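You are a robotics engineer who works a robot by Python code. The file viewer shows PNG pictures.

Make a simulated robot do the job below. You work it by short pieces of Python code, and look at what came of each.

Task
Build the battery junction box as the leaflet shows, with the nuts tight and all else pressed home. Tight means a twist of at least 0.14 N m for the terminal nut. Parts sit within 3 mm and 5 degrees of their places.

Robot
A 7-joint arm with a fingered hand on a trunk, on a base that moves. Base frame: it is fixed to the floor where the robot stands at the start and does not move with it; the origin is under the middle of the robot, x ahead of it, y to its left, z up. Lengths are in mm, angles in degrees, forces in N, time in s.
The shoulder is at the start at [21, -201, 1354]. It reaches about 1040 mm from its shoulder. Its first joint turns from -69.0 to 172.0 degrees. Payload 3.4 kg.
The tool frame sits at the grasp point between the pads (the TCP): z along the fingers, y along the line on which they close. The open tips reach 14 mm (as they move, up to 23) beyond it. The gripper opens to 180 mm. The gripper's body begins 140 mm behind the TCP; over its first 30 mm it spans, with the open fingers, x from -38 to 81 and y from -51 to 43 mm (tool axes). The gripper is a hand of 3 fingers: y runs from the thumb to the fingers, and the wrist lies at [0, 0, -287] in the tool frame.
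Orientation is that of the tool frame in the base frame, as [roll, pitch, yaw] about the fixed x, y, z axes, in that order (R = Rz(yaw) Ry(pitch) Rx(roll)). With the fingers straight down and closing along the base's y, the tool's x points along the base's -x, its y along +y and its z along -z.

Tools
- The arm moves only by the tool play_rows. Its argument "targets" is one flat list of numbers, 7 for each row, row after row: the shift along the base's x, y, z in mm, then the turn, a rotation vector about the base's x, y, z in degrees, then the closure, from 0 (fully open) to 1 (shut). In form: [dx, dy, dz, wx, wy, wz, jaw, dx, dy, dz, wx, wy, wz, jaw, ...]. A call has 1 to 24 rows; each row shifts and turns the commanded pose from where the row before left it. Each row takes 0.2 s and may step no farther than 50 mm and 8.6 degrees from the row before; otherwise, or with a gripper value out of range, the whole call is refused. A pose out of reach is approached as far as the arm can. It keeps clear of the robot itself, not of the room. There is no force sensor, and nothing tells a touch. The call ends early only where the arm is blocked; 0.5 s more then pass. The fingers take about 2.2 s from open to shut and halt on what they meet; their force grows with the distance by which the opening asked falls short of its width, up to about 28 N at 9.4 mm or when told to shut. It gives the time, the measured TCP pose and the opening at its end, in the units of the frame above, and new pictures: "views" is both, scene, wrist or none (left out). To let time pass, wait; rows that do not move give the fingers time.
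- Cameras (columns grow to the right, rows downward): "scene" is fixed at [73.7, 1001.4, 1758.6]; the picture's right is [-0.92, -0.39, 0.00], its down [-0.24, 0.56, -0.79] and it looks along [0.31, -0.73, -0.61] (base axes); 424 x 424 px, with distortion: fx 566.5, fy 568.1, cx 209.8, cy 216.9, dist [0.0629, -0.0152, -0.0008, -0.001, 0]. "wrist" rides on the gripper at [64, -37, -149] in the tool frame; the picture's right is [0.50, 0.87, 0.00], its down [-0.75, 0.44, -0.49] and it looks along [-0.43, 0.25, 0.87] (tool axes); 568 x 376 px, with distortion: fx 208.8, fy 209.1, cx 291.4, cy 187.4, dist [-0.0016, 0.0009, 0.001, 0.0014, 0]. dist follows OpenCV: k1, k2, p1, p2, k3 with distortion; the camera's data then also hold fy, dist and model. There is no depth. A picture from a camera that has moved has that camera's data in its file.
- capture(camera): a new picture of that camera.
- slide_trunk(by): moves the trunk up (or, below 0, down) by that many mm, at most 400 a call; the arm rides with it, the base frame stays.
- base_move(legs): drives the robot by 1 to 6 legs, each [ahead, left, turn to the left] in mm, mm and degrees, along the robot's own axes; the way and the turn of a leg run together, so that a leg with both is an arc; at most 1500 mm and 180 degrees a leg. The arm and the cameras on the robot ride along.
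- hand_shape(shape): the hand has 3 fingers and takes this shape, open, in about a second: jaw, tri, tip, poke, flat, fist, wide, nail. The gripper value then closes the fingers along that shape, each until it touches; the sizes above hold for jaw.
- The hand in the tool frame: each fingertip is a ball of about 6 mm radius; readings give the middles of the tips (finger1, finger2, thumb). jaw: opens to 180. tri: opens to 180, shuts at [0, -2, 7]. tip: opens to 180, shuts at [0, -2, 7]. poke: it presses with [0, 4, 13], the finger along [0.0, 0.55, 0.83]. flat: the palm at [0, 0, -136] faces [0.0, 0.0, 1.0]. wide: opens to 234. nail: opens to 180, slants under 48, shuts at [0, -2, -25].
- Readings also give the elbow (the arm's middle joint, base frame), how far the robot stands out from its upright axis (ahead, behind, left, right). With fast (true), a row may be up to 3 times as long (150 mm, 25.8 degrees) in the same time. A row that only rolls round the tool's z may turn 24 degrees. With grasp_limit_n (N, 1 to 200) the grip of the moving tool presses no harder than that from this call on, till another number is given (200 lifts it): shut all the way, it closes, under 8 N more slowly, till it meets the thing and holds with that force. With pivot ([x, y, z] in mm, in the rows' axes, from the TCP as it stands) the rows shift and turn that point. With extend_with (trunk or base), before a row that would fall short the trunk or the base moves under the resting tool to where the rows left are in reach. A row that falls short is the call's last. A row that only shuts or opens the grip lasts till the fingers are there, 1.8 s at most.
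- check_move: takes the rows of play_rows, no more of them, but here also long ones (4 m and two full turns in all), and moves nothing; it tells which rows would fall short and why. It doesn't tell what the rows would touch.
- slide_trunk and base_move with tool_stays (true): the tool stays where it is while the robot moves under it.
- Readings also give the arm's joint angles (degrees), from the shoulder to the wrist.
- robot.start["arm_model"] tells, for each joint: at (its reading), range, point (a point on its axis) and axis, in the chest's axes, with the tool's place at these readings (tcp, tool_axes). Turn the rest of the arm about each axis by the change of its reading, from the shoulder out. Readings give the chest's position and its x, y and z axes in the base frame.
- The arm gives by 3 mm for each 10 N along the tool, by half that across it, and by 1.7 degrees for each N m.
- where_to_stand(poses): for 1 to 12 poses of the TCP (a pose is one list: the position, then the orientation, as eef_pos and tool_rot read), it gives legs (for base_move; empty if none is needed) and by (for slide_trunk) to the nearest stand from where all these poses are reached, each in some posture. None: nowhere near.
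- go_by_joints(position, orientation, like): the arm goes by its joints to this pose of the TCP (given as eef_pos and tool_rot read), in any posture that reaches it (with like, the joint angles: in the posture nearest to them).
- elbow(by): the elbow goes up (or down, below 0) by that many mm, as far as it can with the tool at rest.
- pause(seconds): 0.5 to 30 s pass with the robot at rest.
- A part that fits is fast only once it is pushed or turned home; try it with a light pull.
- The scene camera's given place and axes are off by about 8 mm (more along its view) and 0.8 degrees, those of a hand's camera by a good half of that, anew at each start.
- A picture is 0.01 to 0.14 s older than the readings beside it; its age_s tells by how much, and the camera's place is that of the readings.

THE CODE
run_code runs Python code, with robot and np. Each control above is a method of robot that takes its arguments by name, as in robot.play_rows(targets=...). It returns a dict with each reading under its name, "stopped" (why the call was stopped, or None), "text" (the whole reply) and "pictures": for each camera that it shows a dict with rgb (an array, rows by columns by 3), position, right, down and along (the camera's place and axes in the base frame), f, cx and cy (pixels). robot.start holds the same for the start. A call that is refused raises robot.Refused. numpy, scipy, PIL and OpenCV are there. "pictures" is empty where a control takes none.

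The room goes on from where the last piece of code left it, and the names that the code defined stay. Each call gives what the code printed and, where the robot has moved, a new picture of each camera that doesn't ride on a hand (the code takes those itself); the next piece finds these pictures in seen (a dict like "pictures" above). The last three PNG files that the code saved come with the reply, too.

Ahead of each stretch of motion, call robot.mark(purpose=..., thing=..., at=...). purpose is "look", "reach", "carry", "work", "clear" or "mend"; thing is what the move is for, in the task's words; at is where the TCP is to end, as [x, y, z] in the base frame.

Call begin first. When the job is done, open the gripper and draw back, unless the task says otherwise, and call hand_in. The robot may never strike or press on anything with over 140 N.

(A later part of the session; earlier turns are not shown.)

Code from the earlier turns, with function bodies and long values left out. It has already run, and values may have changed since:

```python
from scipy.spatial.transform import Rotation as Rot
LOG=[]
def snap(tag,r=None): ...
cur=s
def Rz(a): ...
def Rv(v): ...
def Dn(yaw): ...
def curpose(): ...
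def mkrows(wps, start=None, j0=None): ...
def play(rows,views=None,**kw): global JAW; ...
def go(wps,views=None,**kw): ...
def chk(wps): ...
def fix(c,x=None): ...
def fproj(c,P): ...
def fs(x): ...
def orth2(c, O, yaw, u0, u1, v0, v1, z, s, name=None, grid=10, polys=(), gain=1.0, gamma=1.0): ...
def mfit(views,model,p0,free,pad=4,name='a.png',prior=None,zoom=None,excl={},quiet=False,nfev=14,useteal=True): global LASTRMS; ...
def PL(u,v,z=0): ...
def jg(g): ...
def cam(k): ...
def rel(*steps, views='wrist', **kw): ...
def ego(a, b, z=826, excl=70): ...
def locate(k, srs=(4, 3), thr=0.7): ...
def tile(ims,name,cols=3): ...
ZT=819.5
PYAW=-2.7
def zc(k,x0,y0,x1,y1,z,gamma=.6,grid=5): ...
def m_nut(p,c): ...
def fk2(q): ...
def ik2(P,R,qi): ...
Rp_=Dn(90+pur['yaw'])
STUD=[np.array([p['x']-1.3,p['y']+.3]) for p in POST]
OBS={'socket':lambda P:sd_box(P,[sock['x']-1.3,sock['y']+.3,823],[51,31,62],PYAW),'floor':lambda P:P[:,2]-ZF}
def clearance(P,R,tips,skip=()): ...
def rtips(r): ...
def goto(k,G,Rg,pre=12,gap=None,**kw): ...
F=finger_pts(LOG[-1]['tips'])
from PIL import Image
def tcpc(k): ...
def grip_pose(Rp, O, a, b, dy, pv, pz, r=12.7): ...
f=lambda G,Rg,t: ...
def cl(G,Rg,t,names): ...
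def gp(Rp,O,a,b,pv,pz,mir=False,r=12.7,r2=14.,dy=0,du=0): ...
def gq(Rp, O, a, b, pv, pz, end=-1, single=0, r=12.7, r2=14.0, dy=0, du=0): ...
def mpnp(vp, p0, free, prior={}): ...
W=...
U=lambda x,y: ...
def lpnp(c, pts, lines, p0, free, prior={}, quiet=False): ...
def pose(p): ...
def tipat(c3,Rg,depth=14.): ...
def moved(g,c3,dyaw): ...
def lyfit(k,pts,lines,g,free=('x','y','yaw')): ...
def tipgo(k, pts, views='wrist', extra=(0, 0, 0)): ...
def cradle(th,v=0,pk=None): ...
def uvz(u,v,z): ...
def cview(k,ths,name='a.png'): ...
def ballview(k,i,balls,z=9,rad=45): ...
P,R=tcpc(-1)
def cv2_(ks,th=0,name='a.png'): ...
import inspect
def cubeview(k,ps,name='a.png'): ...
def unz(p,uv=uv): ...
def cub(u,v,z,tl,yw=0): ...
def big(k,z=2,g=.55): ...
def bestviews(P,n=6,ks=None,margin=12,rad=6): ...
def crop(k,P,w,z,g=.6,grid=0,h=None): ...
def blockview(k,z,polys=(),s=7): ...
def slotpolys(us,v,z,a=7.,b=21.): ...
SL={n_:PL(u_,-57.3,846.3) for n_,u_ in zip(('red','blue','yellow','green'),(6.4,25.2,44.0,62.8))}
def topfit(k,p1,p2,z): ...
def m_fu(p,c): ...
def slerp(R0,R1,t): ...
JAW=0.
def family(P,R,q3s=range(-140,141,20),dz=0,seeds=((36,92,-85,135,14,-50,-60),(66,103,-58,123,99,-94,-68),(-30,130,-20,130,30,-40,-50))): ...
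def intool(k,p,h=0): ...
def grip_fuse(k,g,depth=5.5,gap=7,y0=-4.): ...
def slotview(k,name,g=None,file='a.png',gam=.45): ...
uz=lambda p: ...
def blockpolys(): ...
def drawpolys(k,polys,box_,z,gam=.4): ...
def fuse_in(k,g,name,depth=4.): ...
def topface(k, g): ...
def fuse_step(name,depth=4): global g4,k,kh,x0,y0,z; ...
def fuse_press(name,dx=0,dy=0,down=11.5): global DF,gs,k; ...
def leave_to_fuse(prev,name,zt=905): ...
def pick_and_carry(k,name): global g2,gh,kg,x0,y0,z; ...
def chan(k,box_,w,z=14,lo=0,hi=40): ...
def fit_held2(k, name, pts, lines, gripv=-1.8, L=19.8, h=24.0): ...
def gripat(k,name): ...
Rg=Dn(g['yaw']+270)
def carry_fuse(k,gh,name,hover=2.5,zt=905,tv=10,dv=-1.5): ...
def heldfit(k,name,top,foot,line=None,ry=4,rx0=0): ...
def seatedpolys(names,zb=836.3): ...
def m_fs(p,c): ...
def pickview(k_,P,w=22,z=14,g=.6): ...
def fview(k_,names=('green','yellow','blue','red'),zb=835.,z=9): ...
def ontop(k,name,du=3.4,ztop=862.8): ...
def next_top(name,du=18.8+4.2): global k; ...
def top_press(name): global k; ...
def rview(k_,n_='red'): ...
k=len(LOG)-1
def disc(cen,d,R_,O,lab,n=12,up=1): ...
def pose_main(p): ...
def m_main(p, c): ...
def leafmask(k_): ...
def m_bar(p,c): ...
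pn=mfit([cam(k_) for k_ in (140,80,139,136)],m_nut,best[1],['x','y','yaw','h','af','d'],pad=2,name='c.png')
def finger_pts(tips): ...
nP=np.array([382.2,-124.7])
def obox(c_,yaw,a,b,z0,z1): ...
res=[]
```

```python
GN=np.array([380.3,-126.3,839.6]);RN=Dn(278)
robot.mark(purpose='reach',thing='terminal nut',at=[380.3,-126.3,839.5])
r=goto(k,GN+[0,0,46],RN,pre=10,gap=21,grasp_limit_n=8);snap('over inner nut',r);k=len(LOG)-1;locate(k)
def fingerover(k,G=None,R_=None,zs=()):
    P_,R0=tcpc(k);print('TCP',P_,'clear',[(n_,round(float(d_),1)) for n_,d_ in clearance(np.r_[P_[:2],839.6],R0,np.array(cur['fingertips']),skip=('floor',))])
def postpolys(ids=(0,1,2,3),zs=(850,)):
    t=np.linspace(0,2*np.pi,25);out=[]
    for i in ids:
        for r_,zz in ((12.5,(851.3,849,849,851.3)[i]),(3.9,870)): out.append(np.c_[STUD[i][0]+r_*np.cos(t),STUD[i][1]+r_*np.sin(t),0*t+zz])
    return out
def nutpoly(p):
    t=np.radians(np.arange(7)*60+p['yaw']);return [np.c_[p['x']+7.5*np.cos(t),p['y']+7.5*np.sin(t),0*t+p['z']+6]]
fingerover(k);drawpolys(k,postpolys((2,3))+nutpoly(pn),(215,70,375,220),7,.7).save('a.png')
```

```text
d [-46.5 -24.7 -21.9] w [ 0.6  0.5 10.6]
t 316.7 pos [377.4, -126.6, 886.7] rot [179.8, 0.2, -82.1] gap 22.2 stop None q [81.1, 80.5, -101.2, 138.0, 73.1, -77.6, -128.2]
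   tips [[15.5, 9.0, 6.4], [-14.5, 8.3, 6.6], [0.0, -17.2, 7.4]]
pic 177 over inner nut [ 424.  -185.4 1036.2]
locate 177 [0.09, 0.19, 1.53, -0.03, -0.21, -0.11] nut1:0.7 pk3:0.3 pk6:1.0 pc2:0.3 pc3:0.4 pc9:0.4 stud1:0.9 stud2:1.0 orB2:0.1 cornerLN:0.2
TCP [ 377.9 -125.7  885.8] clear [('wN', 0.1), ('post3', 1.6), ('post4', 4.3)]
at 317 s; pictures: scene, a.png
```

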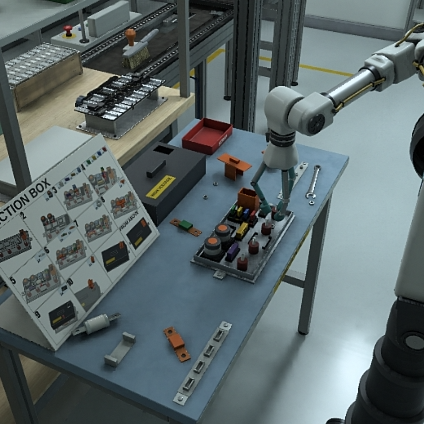

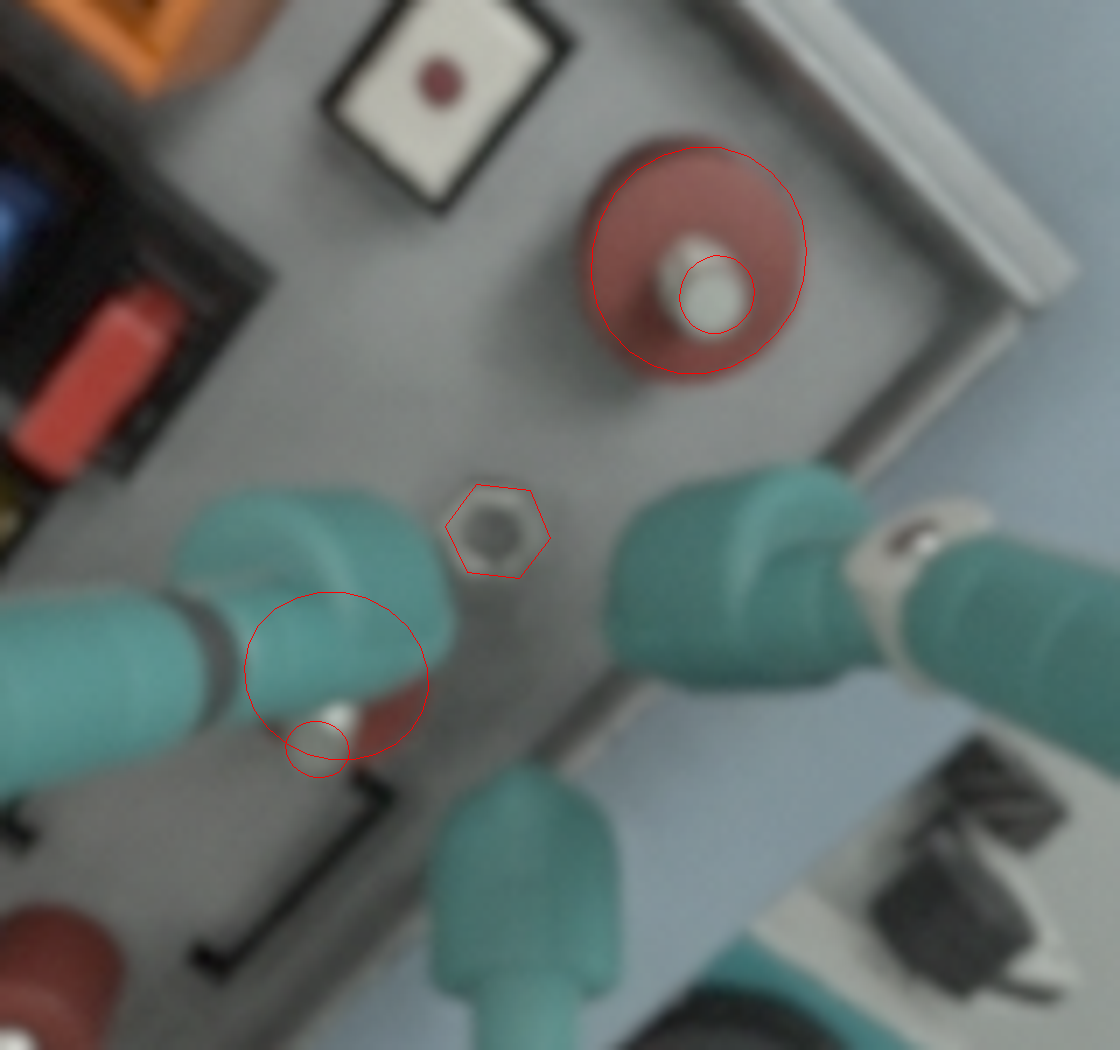

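```python
r=rel((2.6,-0.7,-12,0,None,1),(0,0,-23.5,0,None,3),(0,0,0));snap('near inner nut',r);k=len(LOG)-1;locate(k);fingerover(k)
pn=mfit([cam(k)],m_nut,dict(pn,h=6,af=13.2),['x','y','yaw'],pad=2,name=None,prior={'yaw':(pn['yaw'],3)});print(intool(k,pn,6))
drawpolys(k,postpolys((2,3))+nutpoly(pn),(215,70,375,220),7,.7).save('a.png')
```

```text
t 318.0 pos [380.7, -124.9, 850.5] rot [179.7, 0.2, -82.1] gap 22.2 stop None q [77.0, 78.5, -103.1, 135.1, 68.4, -73.6, -127.7]
   tips [[15.5, 9.0, 6.4], [-14.9, 9.3, 6.8], [0.0, -17.2, 7.4]]
pic 178 near inner nut [ 426.3 -185.1  999.5]
locate 178 [-0.37, -0.77, 1.04, -0.03, -0.33, -0.11] nut1:0.2 bh1:0.1 pk3:0.9 pk6:1.6 pc0:0.2 pc2:0.6 pc9:0.5 stud2:1.7 orB2:0.6 cornerLN:0.3
TCP [ 381.3 -125.8  849.1] clear [('post3', 1.9), ('post4', 2.1), ('wN', 2.2)]
x=382.28(0.18) y=-123.72(0.20) yaw=-28.01(2.70) rms 9.80
[-1.8 -1.3 17.8]
at 318 s; pictures: scene, a.png
```

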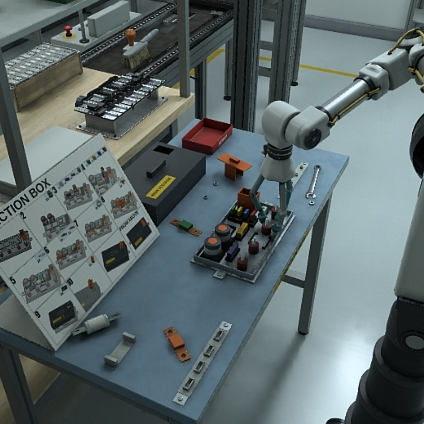

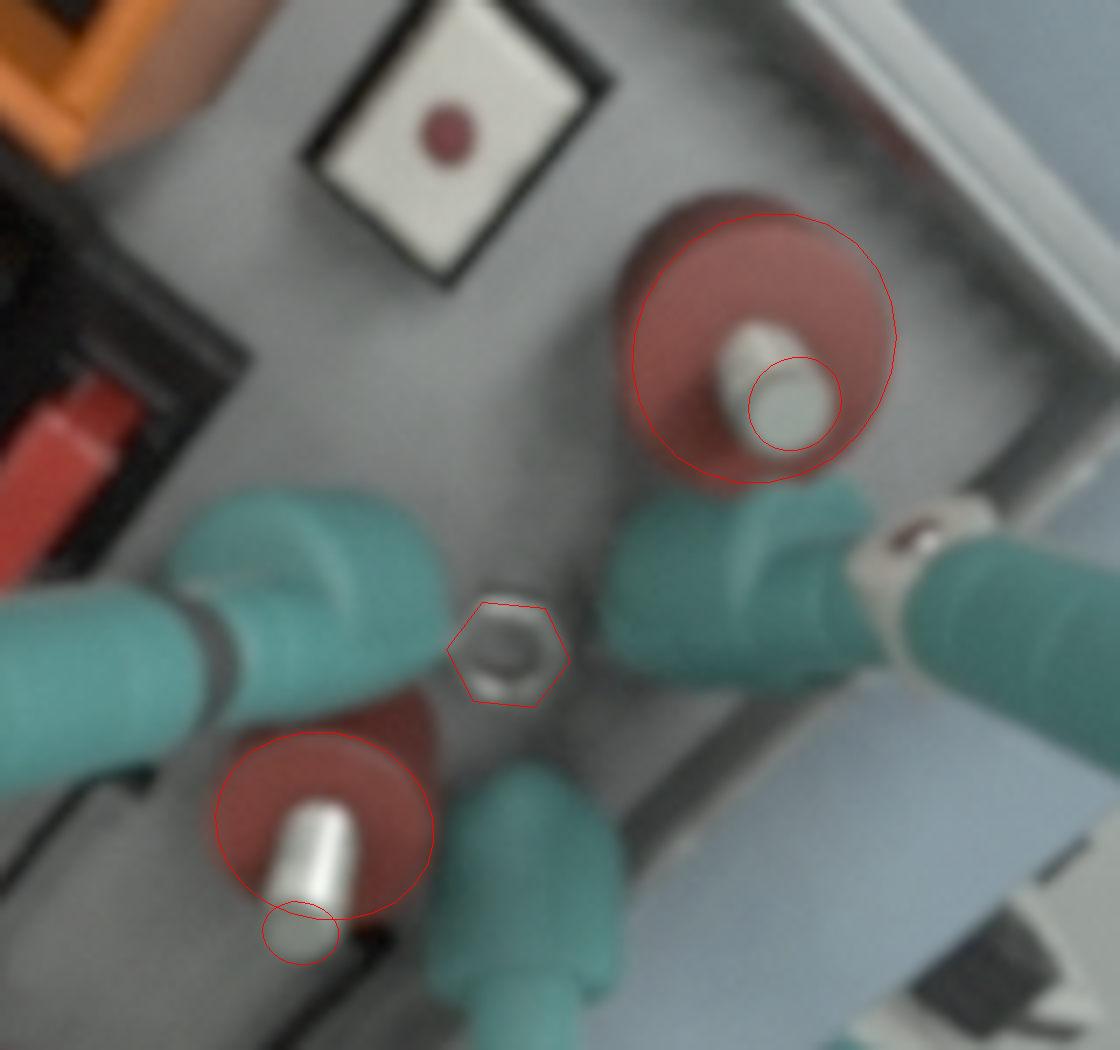

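```python
r=rel((0.2,0.5,-7,0,None,1),(0,0,-3.2,0,None,1),(0,0,-0.6,0,jg(7),3),(0,0,0),(0,0,0),grasp_limit_n=7);snap('inner nut gripped',r);k=len(LOG)-1;locate(k);ego(k-1,k);print(tcpc(k)[0])
zc(k,255,135,325,200,14,.7,5).save('a.png')
```

```text
t 320.4 pos [382.0, -125.0, 842.9] rot [180.0, -0.2, -82.0] gap 11.6 stop None q [76.0, 77.8, -103.5, 134.5, 66.9, -73.0, -127.1]
   tips [[5.9, 1.9, 5.1], [-6.7, 3.6, 5.4], [0.2, -6.9, 4.4]]
pic 179 inner nut gripped [ 427.9 -183.1  991.9]
locate 179 [0.14, 0.14, 1.08, -0.08, -0.21, -0.1] nut1:0.1 bh1:0.3 pk3:0.8 pk6:1.7 pc0:0.2 pc2:0.5 pc3:0.7 pc8:2.9 pc9:0.6 stud2:2.1 orB2:0.3 cornerLN:0.4
ego 178->179 TCP shift [1.09, 1.34, -7.69] turn [-0.38, 0.04, 0.05] n 100 med 0.22
[ 382.5 -124.6  841.3]
at 320 s; pictures: scene, a.png
```

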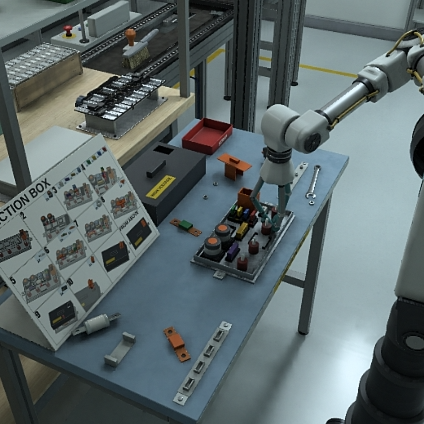

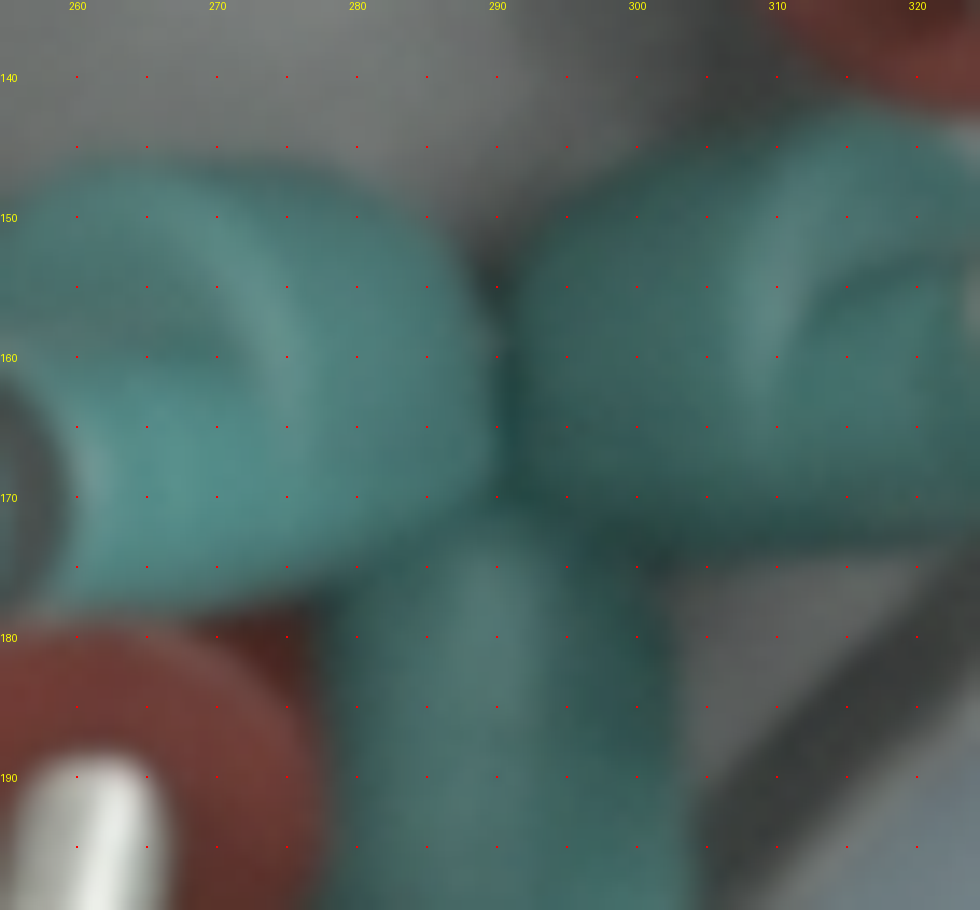

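```python
robot.mark(purpose='mend',thing='terminal nut',at=[384,-122,908])
r=rel((0,0,4,0,None,1),(0,0,8,0,None,1),(0,0,22,0,None,1),(4,4,34,0,None,1),(0,0,0));snap('above inner nut',r);k=len(LOG)-1;locate(k)
zc(k,215,70,375,220,6,.7,0).save('a.png')
```

```text
t 322.0 pos [384.8, -121.8, 905.9] rot [179.9, -0.2, -82.0] gap 12.5 stop None q [87.6, 79.7, -103.5, 138.4, 76.5, -79.7, -127.7]
   tips [[5.9, 1.9, 5.1], [-6.7, 3.6, 5.4], [0.2, -6.9, 4.4]]
pic 180 above inner nut [ 430.8 -179.7 1056.4]
locate 180 [1.19, -0.72, 0.86, 0.0, -0.4, -0.07] hole1:0.8 hole2:1.3 nut1:0.9 pk3:0.2 pk6:1.0 fh1:0.7 pc2:0.3 pc8:0.4 pc9:0.1 stud1:0.7 stud2:0.7 cornerLN:0.5
at 322 s; pictures: scene, a.png
```

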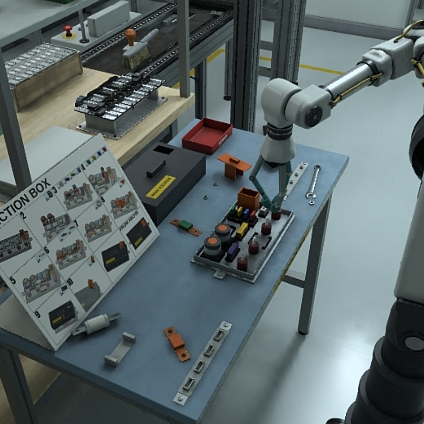

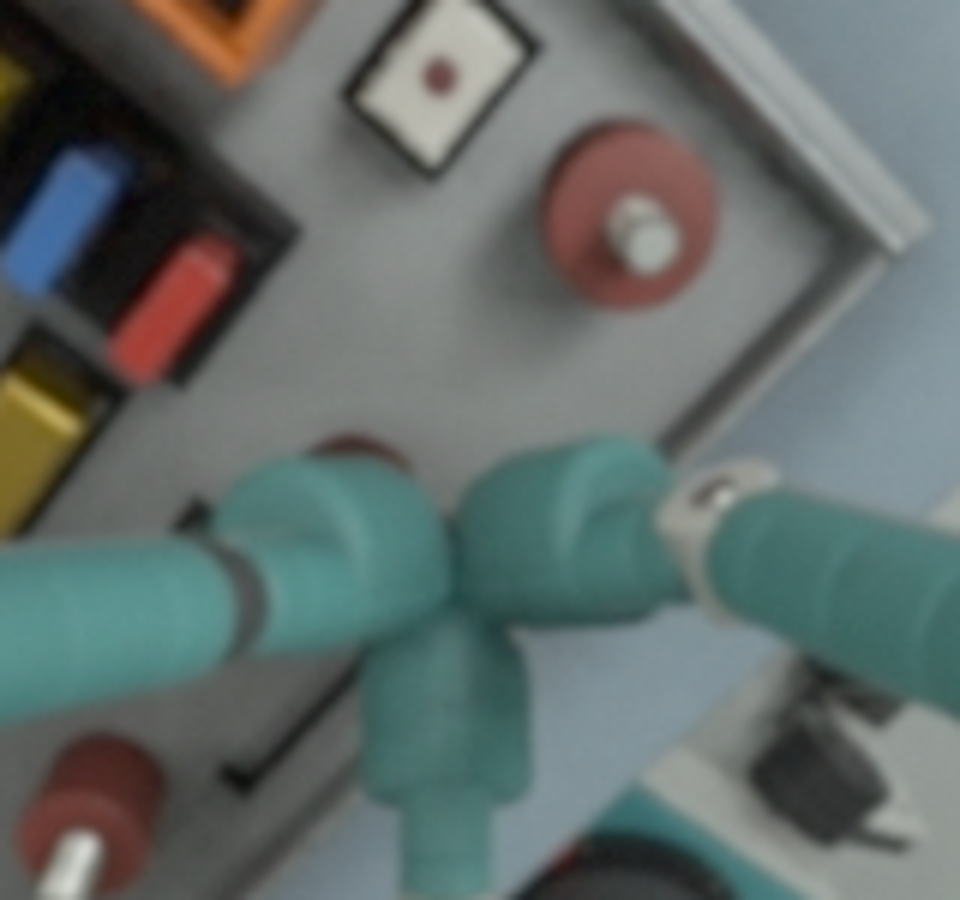

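```python
big(k).save('a.png')
cs=fix(seen['scene']);u=fproj(cs,np.array([tcpc(k)[0]-[0,0,10]]))[0].round().astype(int)
tile([zc(cs,u[0]-25,u[1]-25,u[0]+25,u[1]+35,14,.6,0),zc(k,275,140,305,180,20,.5,5)],'b.png',2)
```

```text
at 322 s; pictures: a.png, b.png
```

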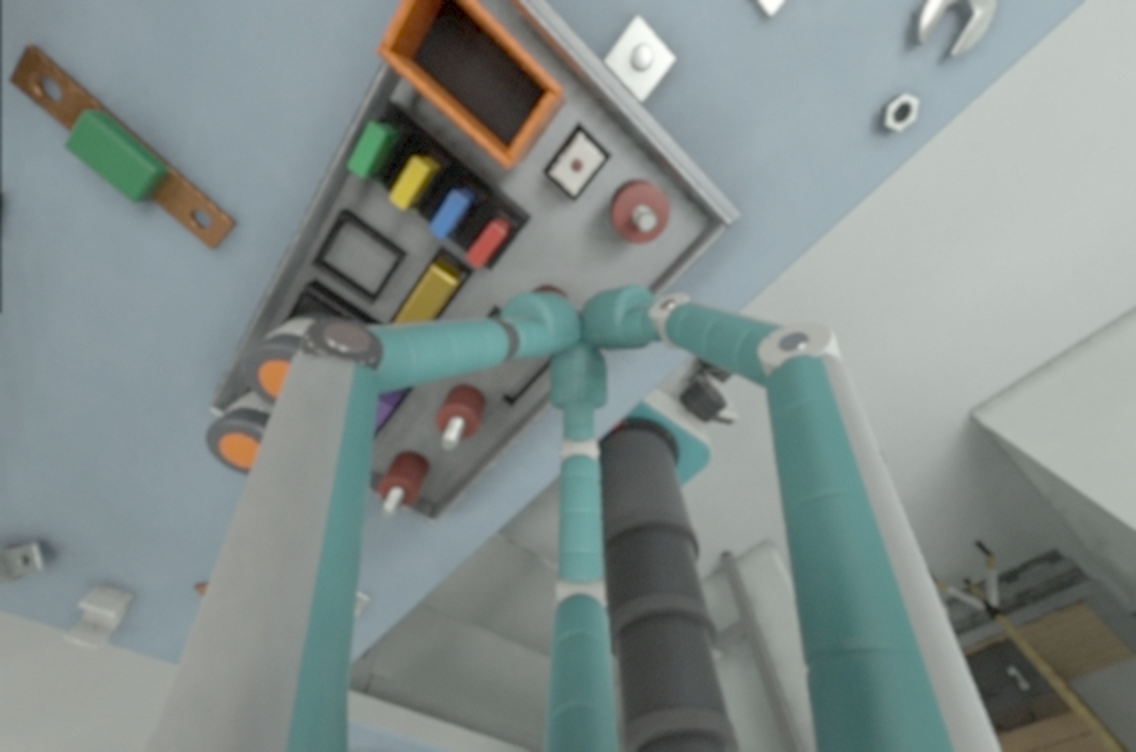

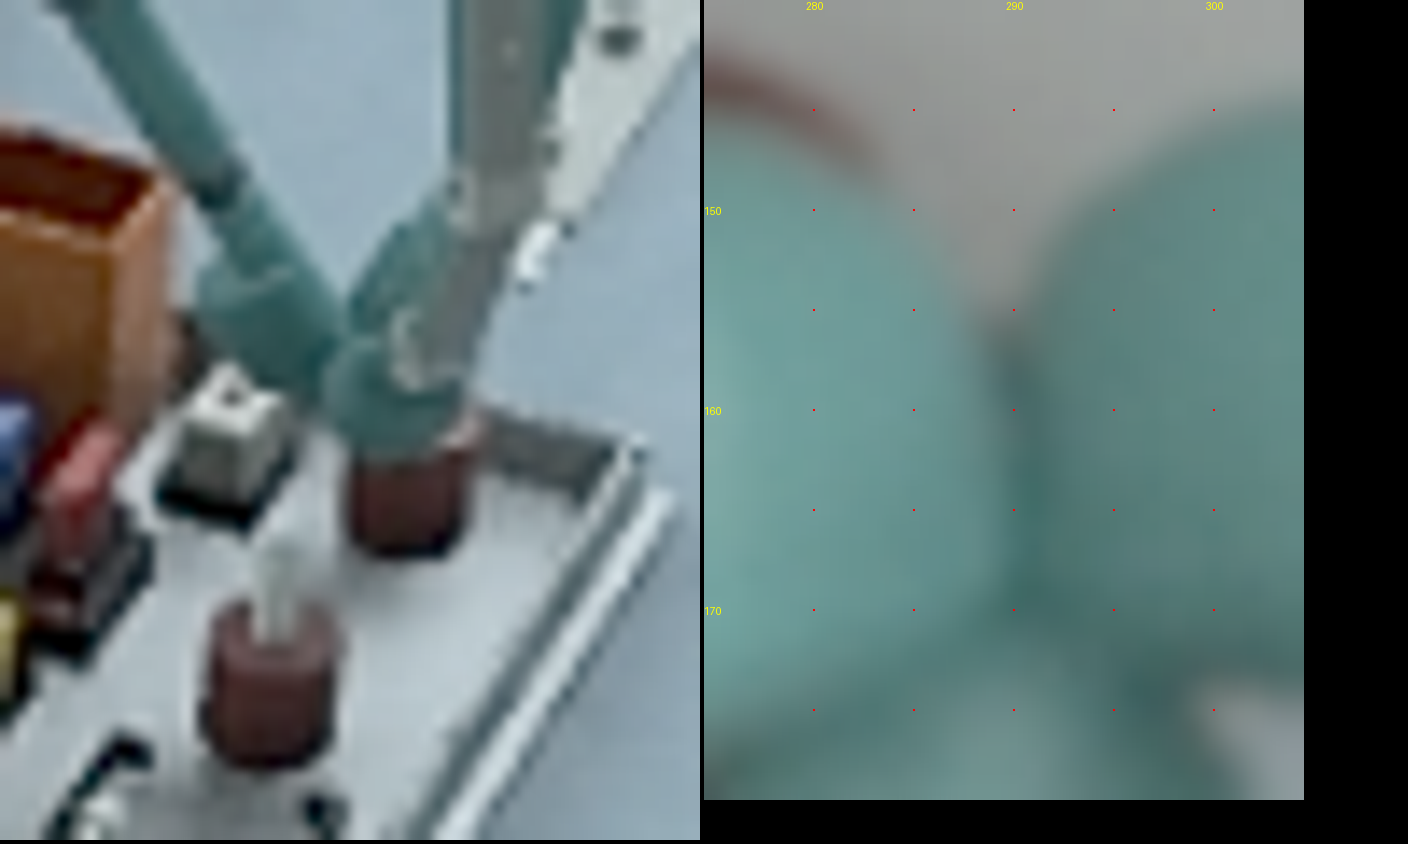

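```python
robot.mark(purpose='carry',thing='terminal nut',at=[405,150,836])
R1=Dn(250)
r=go([(np.array([400,90,902.]),slerp(curpose()[1],R1,.85),None,42),(np.array([405,145,875.]),R1,None,40),(np.array([405,150,846.]),R1,None,18),(np.array([405,150,846.]),R1,None)],views='wrist');snap('nut over table',r);k=len(LOG)-1;locate(k);P_,_=tcpc(k);print(P_)
r=rel((0,0,835.4-P_[2],0,None,4),(0,0,0));snap('nut on table',r);k=len(LOG)-1;locate(k);ego(k-1,k,z=820);print(tcpc(k)[0])
tile([zc(k_,260,130,320,190,12,.6,5) for k_ in (k-1,k)],'a.png',2)
```

```text
t 324.5 pos [404.9, 149.4, 846.8] rot [179.8, 0.4, -109.8] gap 12.5 stop None q [78.9, 37.8, -103.4, 130.4, 68.7, -80.5, -64.4]
   tips [[5.9, 1.9, 5.1], [-6.7, 3.6, 5.4], [0.2, -6.9, 4.4]]
pic 181 nut over table [418.4  76.8 996.6]
locate 181 [0.42, -0.44, -0.87, -0.07, -0.17, -0.1] tabL:0.4 bh1:0.1 fh1:0.4 strip2:0.6 cornerLN:0.3
[405.4 149.9 848.2]
t 325.7 pos [405.8, 151.0, 836.6] rot [-179.9, 0.2, -109.7] gap 12.5 stop None q [77.9, 37.2, -104.2, 129.4, 67.1, -80.2, -64.4]
   tips [[5.9, 1.9, 5.1], [-6.7, 3.6, 5.4], [0.2, -6.9, 4.4]]
pic 182 nut on table [419.8  77.1 986.2]
locate 182 [0.99, 0.44, 0.27, -0.09, -0.15, -0.09] tabL:0.2 bh1:0.4 fh1:1.0 strip2:0.5 cornerLN:0.3
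ego 181->182 TCP shift [0.98, 0.72, -11.72] turn [-0.09, -0.38, 0.02] n 47 med 0.32
[406.4 150.6 836.9]
at 326 s; pictures: scene, a.png
```

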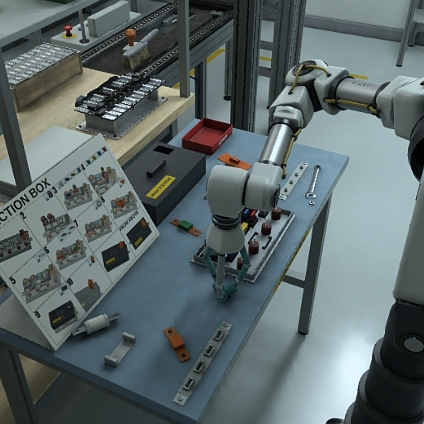

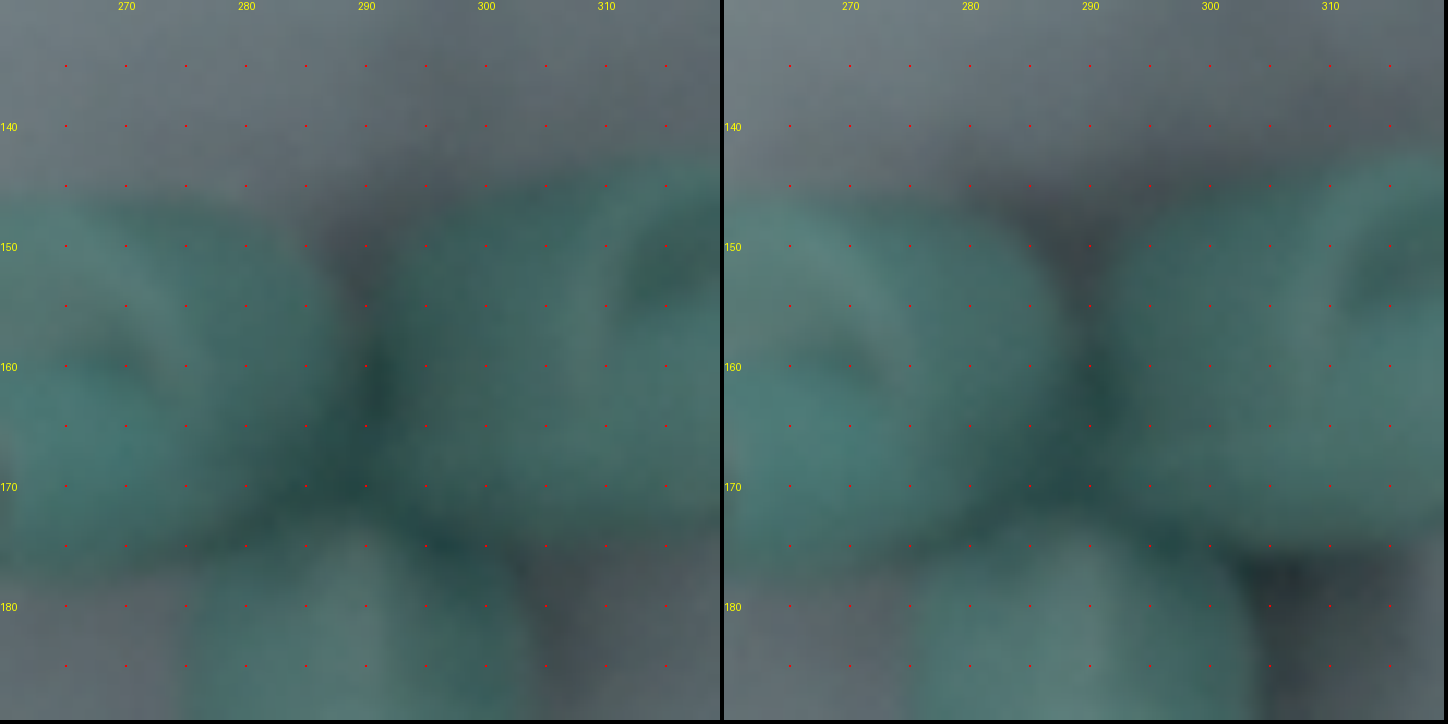

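```python
kn=k
robot.mark(purpose='clear',thing='terminal nut',at=[406,150,852])
r=rel((0,0,1.2,0,jg(24),2),(0,0,3,0,None,1),(0,0,12,0,None,1),(0,0,0));snap('nut set down',r);k=len(LOG)-1;locate(k)
best=None
for y0_ in (0,20,40):
    p_=mfit([cam(k)],m_nut,dict(pn,x=406.4,y=150.6,z=ZT,yaw=y0_),['x','y','yaw'],pad=3,name=None)
    if best is None or LASTRMS<best[0]: best=(LASTRMS,p_)
NUT={'A':best[1]};print(intool(kn,best[1],0))
drawpolys(k,nutpoly(best[1]),(250,120,330,200),12,.6).save('a.png')
```

```text
t 327.5 pos [405.6, 150.7, 850.1] rot [-179.9, 0.1, -109.8] gap 25.1 stop None q [79.0, 37.4, -103.2, 130.4, 68.9, -81.2, -64.1]
   tips [[17.8, 10.2, 6.3], [-17.0, 10.6, 6.7], [0.1, -19.0, 7.1]]
pic 183 nut set down [418.7  78.7 999.2]
locate 183 [-0.12, 0.04, -0.8, -0.09, -0.05, 0.0] tabL:0.4 bh1:0.4 strip2:0.1 cornerLN:0.2
x=408.31(0.11) y=150.47(0.13) yaw=9.85(5.02) rms 4.10
x=408.31(0.11) y=150.47(0.13) yaw=11.29(5.08) rms 4.12
x=408.31(0.11) y=150.47(0.13) yaw=9.79(5.03) rms 4.12
[-0.4 -1.8 17.4]
at 327 s; pictures: scene, a.png
```

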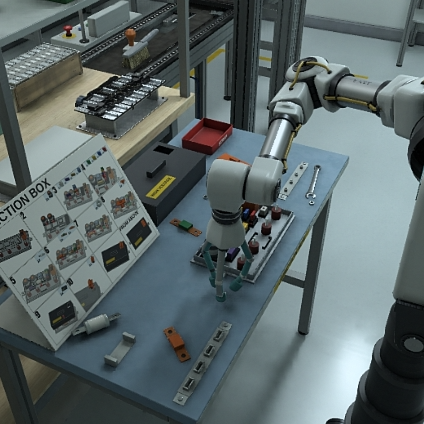

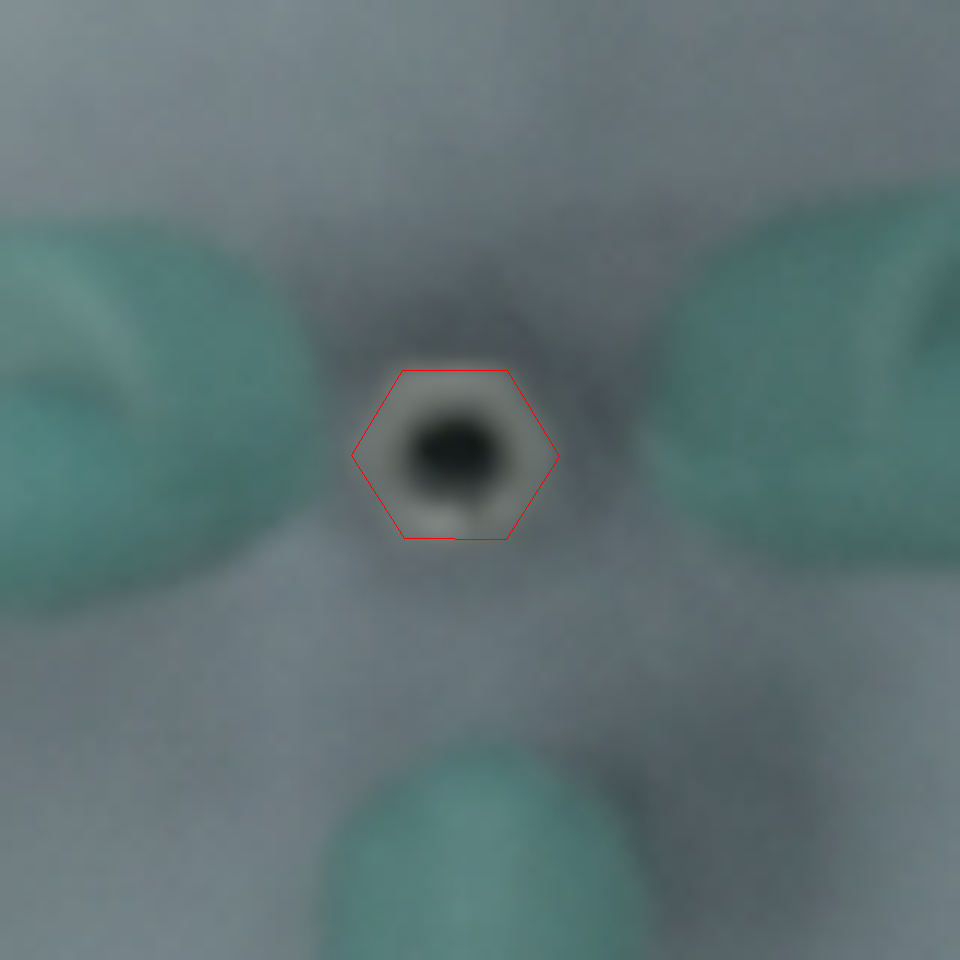

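```python
MID=(STUD[1]+STUD[2])/2
print([(a,b) for a,b,c_ in bestviews([*MID,830],20,rad=25,margin=50)])
tile([orth2(cam(k_),MID,PYAW,-48,45,-62,62,zz,6,'ret',10,gamma=.6) for k_,zz in ((80,830),(47,830),(44,830),(17,830))],'a.png',2)
tile([crop(k_,[*MID,835],75,4,.6,10) for k_ in (66,17,44,109)],'b.png',2)
```

```text
[(149, 45), (150, 46), (152, 44), (160, 92), (161, 43), (161, 91), (163, 93), (169, 95), (182, 89), (193, 179), (200, 178), (223, 90), (230, 115), (231, 116), (231, 121), (231, 122), (232, 114), (232, 123), (236, 113), (238, 120)]
at 327 s; pictures: a.png, b.png
```

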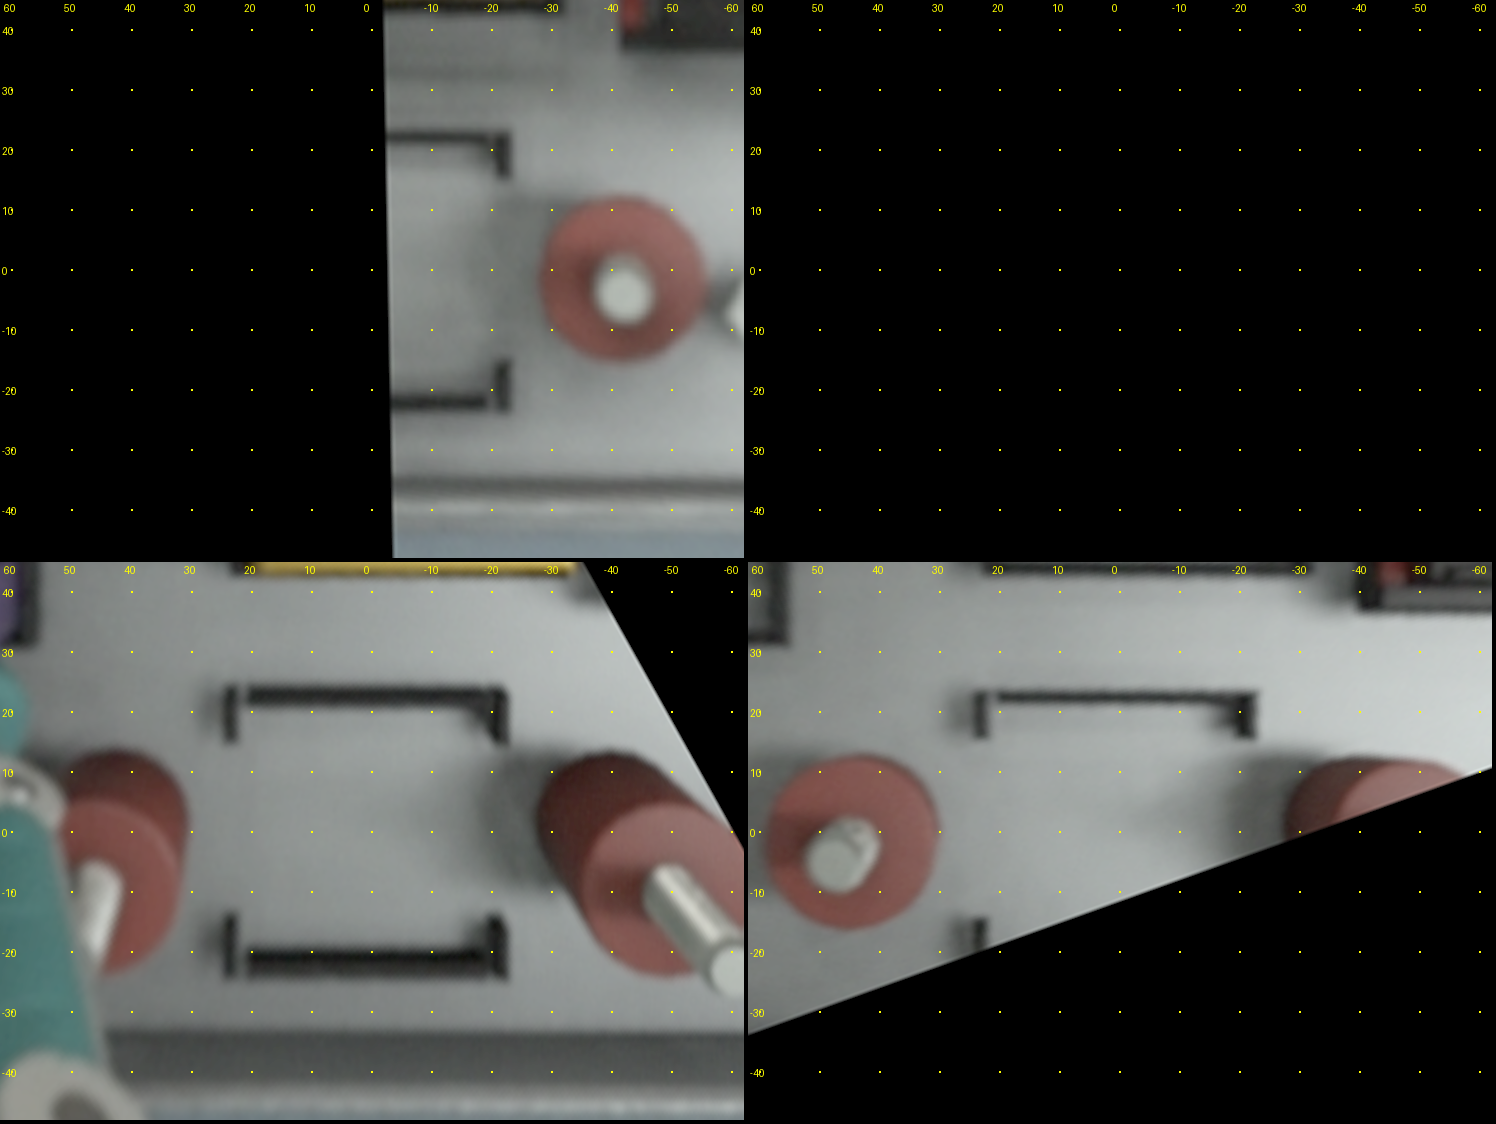

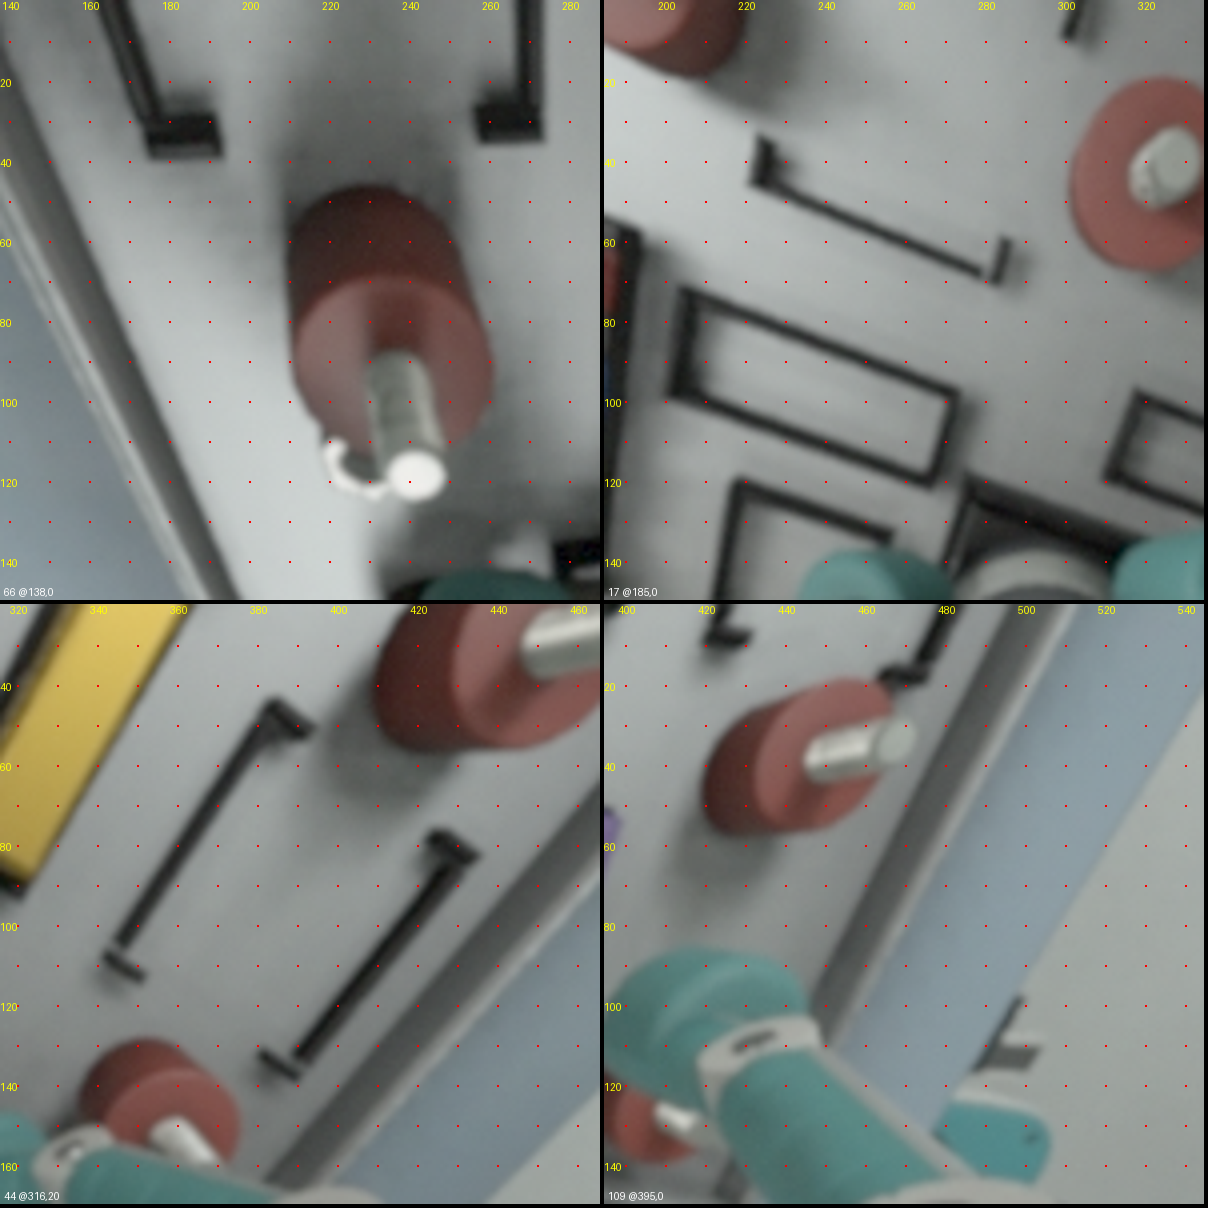

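```python
import inspect
Image.fromarray(seen['scene']['rgb']).resize((1272,1272),Image.BICUBIC).save('s.png')
```

```text
(views, model, p0, free, pad=4, name='a.png', prior=None, zoom=None, excl={}, quiet=False, nfev=14, useteal=True)
at 327 s; pictures: s.png
```

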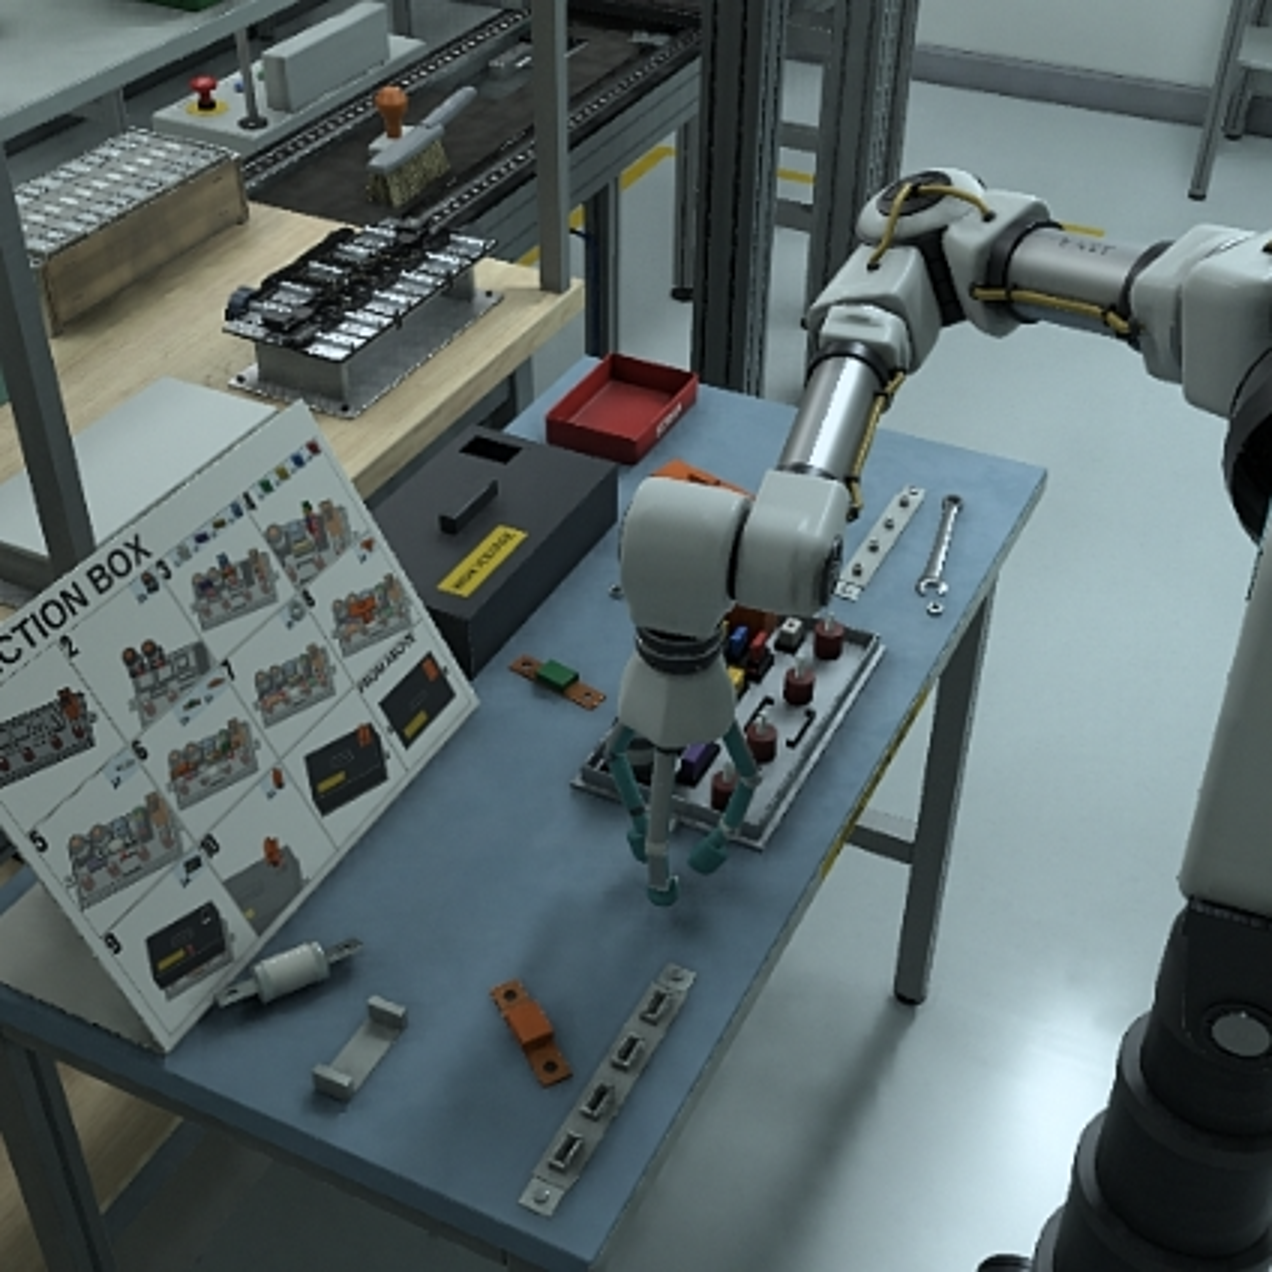

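```python
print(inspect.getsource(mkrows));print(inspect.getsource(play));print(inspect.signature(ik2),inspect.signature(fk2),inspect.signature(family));print(list(OBS))
r=robot.capture(camera='wrist');print(r['time'],r['eef_pos'],r['tool_rot'],r['finger_gap'],JAW,len(LOG))
ay=Rz(-36)@[0,1,0];Rg=Rv(9*ay)@Dn(234);Cm=np.array([618.6,351.2,833.3]);Gm=Cm-Rg@[0,-8.2,5.5];print(Gm,Rot.from_matrix(Rg).as_euler('xyz',degrees=True))
F=finger_pts(rtips(33));W=F[:,:3]@Rg.T+Gm
lx=632.5+(W[:,1]-16)*.0658+.577*(W[:,2]-ZT);print('leaflet clr',((lx-W[:,0])*.866-F[:,3]).min(),'table clr',(W[:,2]-F[:,3]-ZT).min())
print('cradle dist',(np.linalg.norm(W[:,:2]-[540,390],axis=1)-F[:,3])[W[:,2]<850].min())
Rp_=Rz(PYAW)@Rv([0,-19,0])@Dn(270);Gp=np.r_[MID,850.3]-Rp_@[0,-8.2,5.5];print(Gp,Rot.from_matrix(Rp_).as_euler('xyz',degrees=True))
for r_ in (26,33): print(r_,clearance(Gp,Rp_,rtips(r_)))
P,R=curpose()
chk([(P+[0,0,45],None,None,45),(Gm-Rg[:,2]*60,Rg,jg(54),45),(Gm,Rg,None,45)])
```

```text
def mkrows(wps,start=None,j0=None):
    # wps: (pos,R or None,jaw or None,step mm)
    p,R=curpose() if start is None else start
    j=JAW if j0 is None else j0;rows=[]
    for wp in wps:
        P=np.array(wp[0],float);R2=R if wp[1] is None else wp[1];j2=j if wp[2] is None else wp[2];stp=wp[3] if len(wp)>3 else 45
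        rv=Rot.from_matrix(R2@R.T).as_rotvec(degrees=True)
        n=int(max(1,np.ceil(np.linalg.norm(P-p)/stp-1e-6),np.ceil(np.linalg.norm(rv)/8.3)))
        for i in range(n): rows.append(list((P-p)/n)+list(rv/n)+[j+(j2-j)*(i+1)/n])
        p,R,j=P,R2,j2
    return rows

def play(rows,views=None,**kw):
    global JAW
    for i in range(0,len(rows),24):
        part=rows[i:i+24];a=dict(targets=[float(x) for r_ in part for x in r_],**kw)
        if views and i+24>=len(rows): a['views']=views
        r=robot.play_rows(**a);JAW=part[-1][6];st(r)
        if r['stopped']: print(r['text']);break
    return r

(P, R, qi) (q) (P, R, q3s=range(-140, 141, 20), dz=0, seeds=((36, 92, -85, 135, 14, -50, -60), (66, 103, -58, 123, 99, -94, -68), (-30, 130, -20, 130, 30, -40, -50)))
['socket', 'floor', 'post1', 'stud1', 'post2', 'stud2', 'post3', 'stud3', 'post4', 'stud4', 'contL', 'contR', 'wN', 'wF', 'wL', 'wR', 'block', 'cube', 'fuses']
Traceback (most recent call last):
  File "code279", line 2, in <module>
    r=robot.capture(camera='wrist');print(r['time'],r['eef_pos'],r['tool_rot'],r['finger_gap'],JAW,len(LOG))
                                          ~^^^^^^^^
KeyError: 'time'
at 327 s; pictures: none, as the robot has not moved
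```

```python
print(cur['time'],cur['eef_pos'],cur['tool_rot'],cur['finger_gap'],JAW,len(LOG))
ay=Rz(-36)@[0,1,0];Rg=Rv(9*ay)@Dn(234);Cm=np.array([618.6,351.2,833.3]);Gm=Cm-Rg@[0,-8.2,5.5];print(Gm,Rot.from_matrix(Rg).as_euler('xyz',degrees=True))
F=finger_pts(rtips(33));W=F[:,:3]@Rg.T+Gm
lx=632.5+(W[:,1]-16)*.0658+.577*(W[:,2]-ZT);print('leaflet clr',((lx-W[:,0])*.866-F[:,3]).min(),'table clr',(W[:,2]-F[:,3]-ZT).min())
print('cradle dist',(np.linalg.norm(W[:,:2]-[540,390],axis=1)-F[:,3])[W[:,2]<850].min())
Rp_=Rz(PYAW)@Rv([0,-19,0])@Dn(270);Gp=np.r_[MID,850.3]-Rp_@[0,-8.2,5.5];print(Gp,Rot.from_matrix(Rp_).as_euler('xyz',degrees=True))
for r_ in (26,33): print(r_,clearance(Gp,Rp_,rtips(r_)))
P,R=curpose()
chk([(P+[0,0,45],None,None,45),(Gm-Rg[:,2]*60,Rg,jg(54),45),(Gm,Rg,None,45)])
q=cur['joint angles']
for P_,R_ in ((Gm,Rg),(Gp,Rp_)): print(ik2(P_,R_,q))
```

```text
327.5 [405.6, 150.7, 850.1] [-179.9, 0.1, -109.8] 25.1 0.8647887323943662 184
[612.7 355.5 840. ] [ 171.    0. -126.]
leaflet clr 6.699650778491992 table clr 0.8103638707983691
cradle dist 52.33035527373743
[382.9 -57.6 852.8] [-161.     0.   -92.7]
26 [('wN', np.float64(3.966041386142261)), ('post3', np.float64(4.788011918870338)), ('post2', np.float64(4.946870779363567))]
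33 [('wN', np.float64(0.705706638981348)), ('post3', np.float64(4.979284169575371)), ('post2', np.float64(5.157708771269681))]
10 every row is in reach
fingertips at the last pose, as now bent (base frame): [[594.0, 348.0, 836.0], [614.0, 376.0, 836.0], [627.0, 345.0, 831.0]]
(array([ 77.2,  -3.9, -90.9,  56.7,  87.3, -81.2, -83.6]), np.float64(0.00438224983821992))
(array([ 102.2,   72.4, -147. ,  144. ,   30.6,  -60.5,  -87.1]), np.float64(16.051636266654107))
at 327 s; pictures: scene
```

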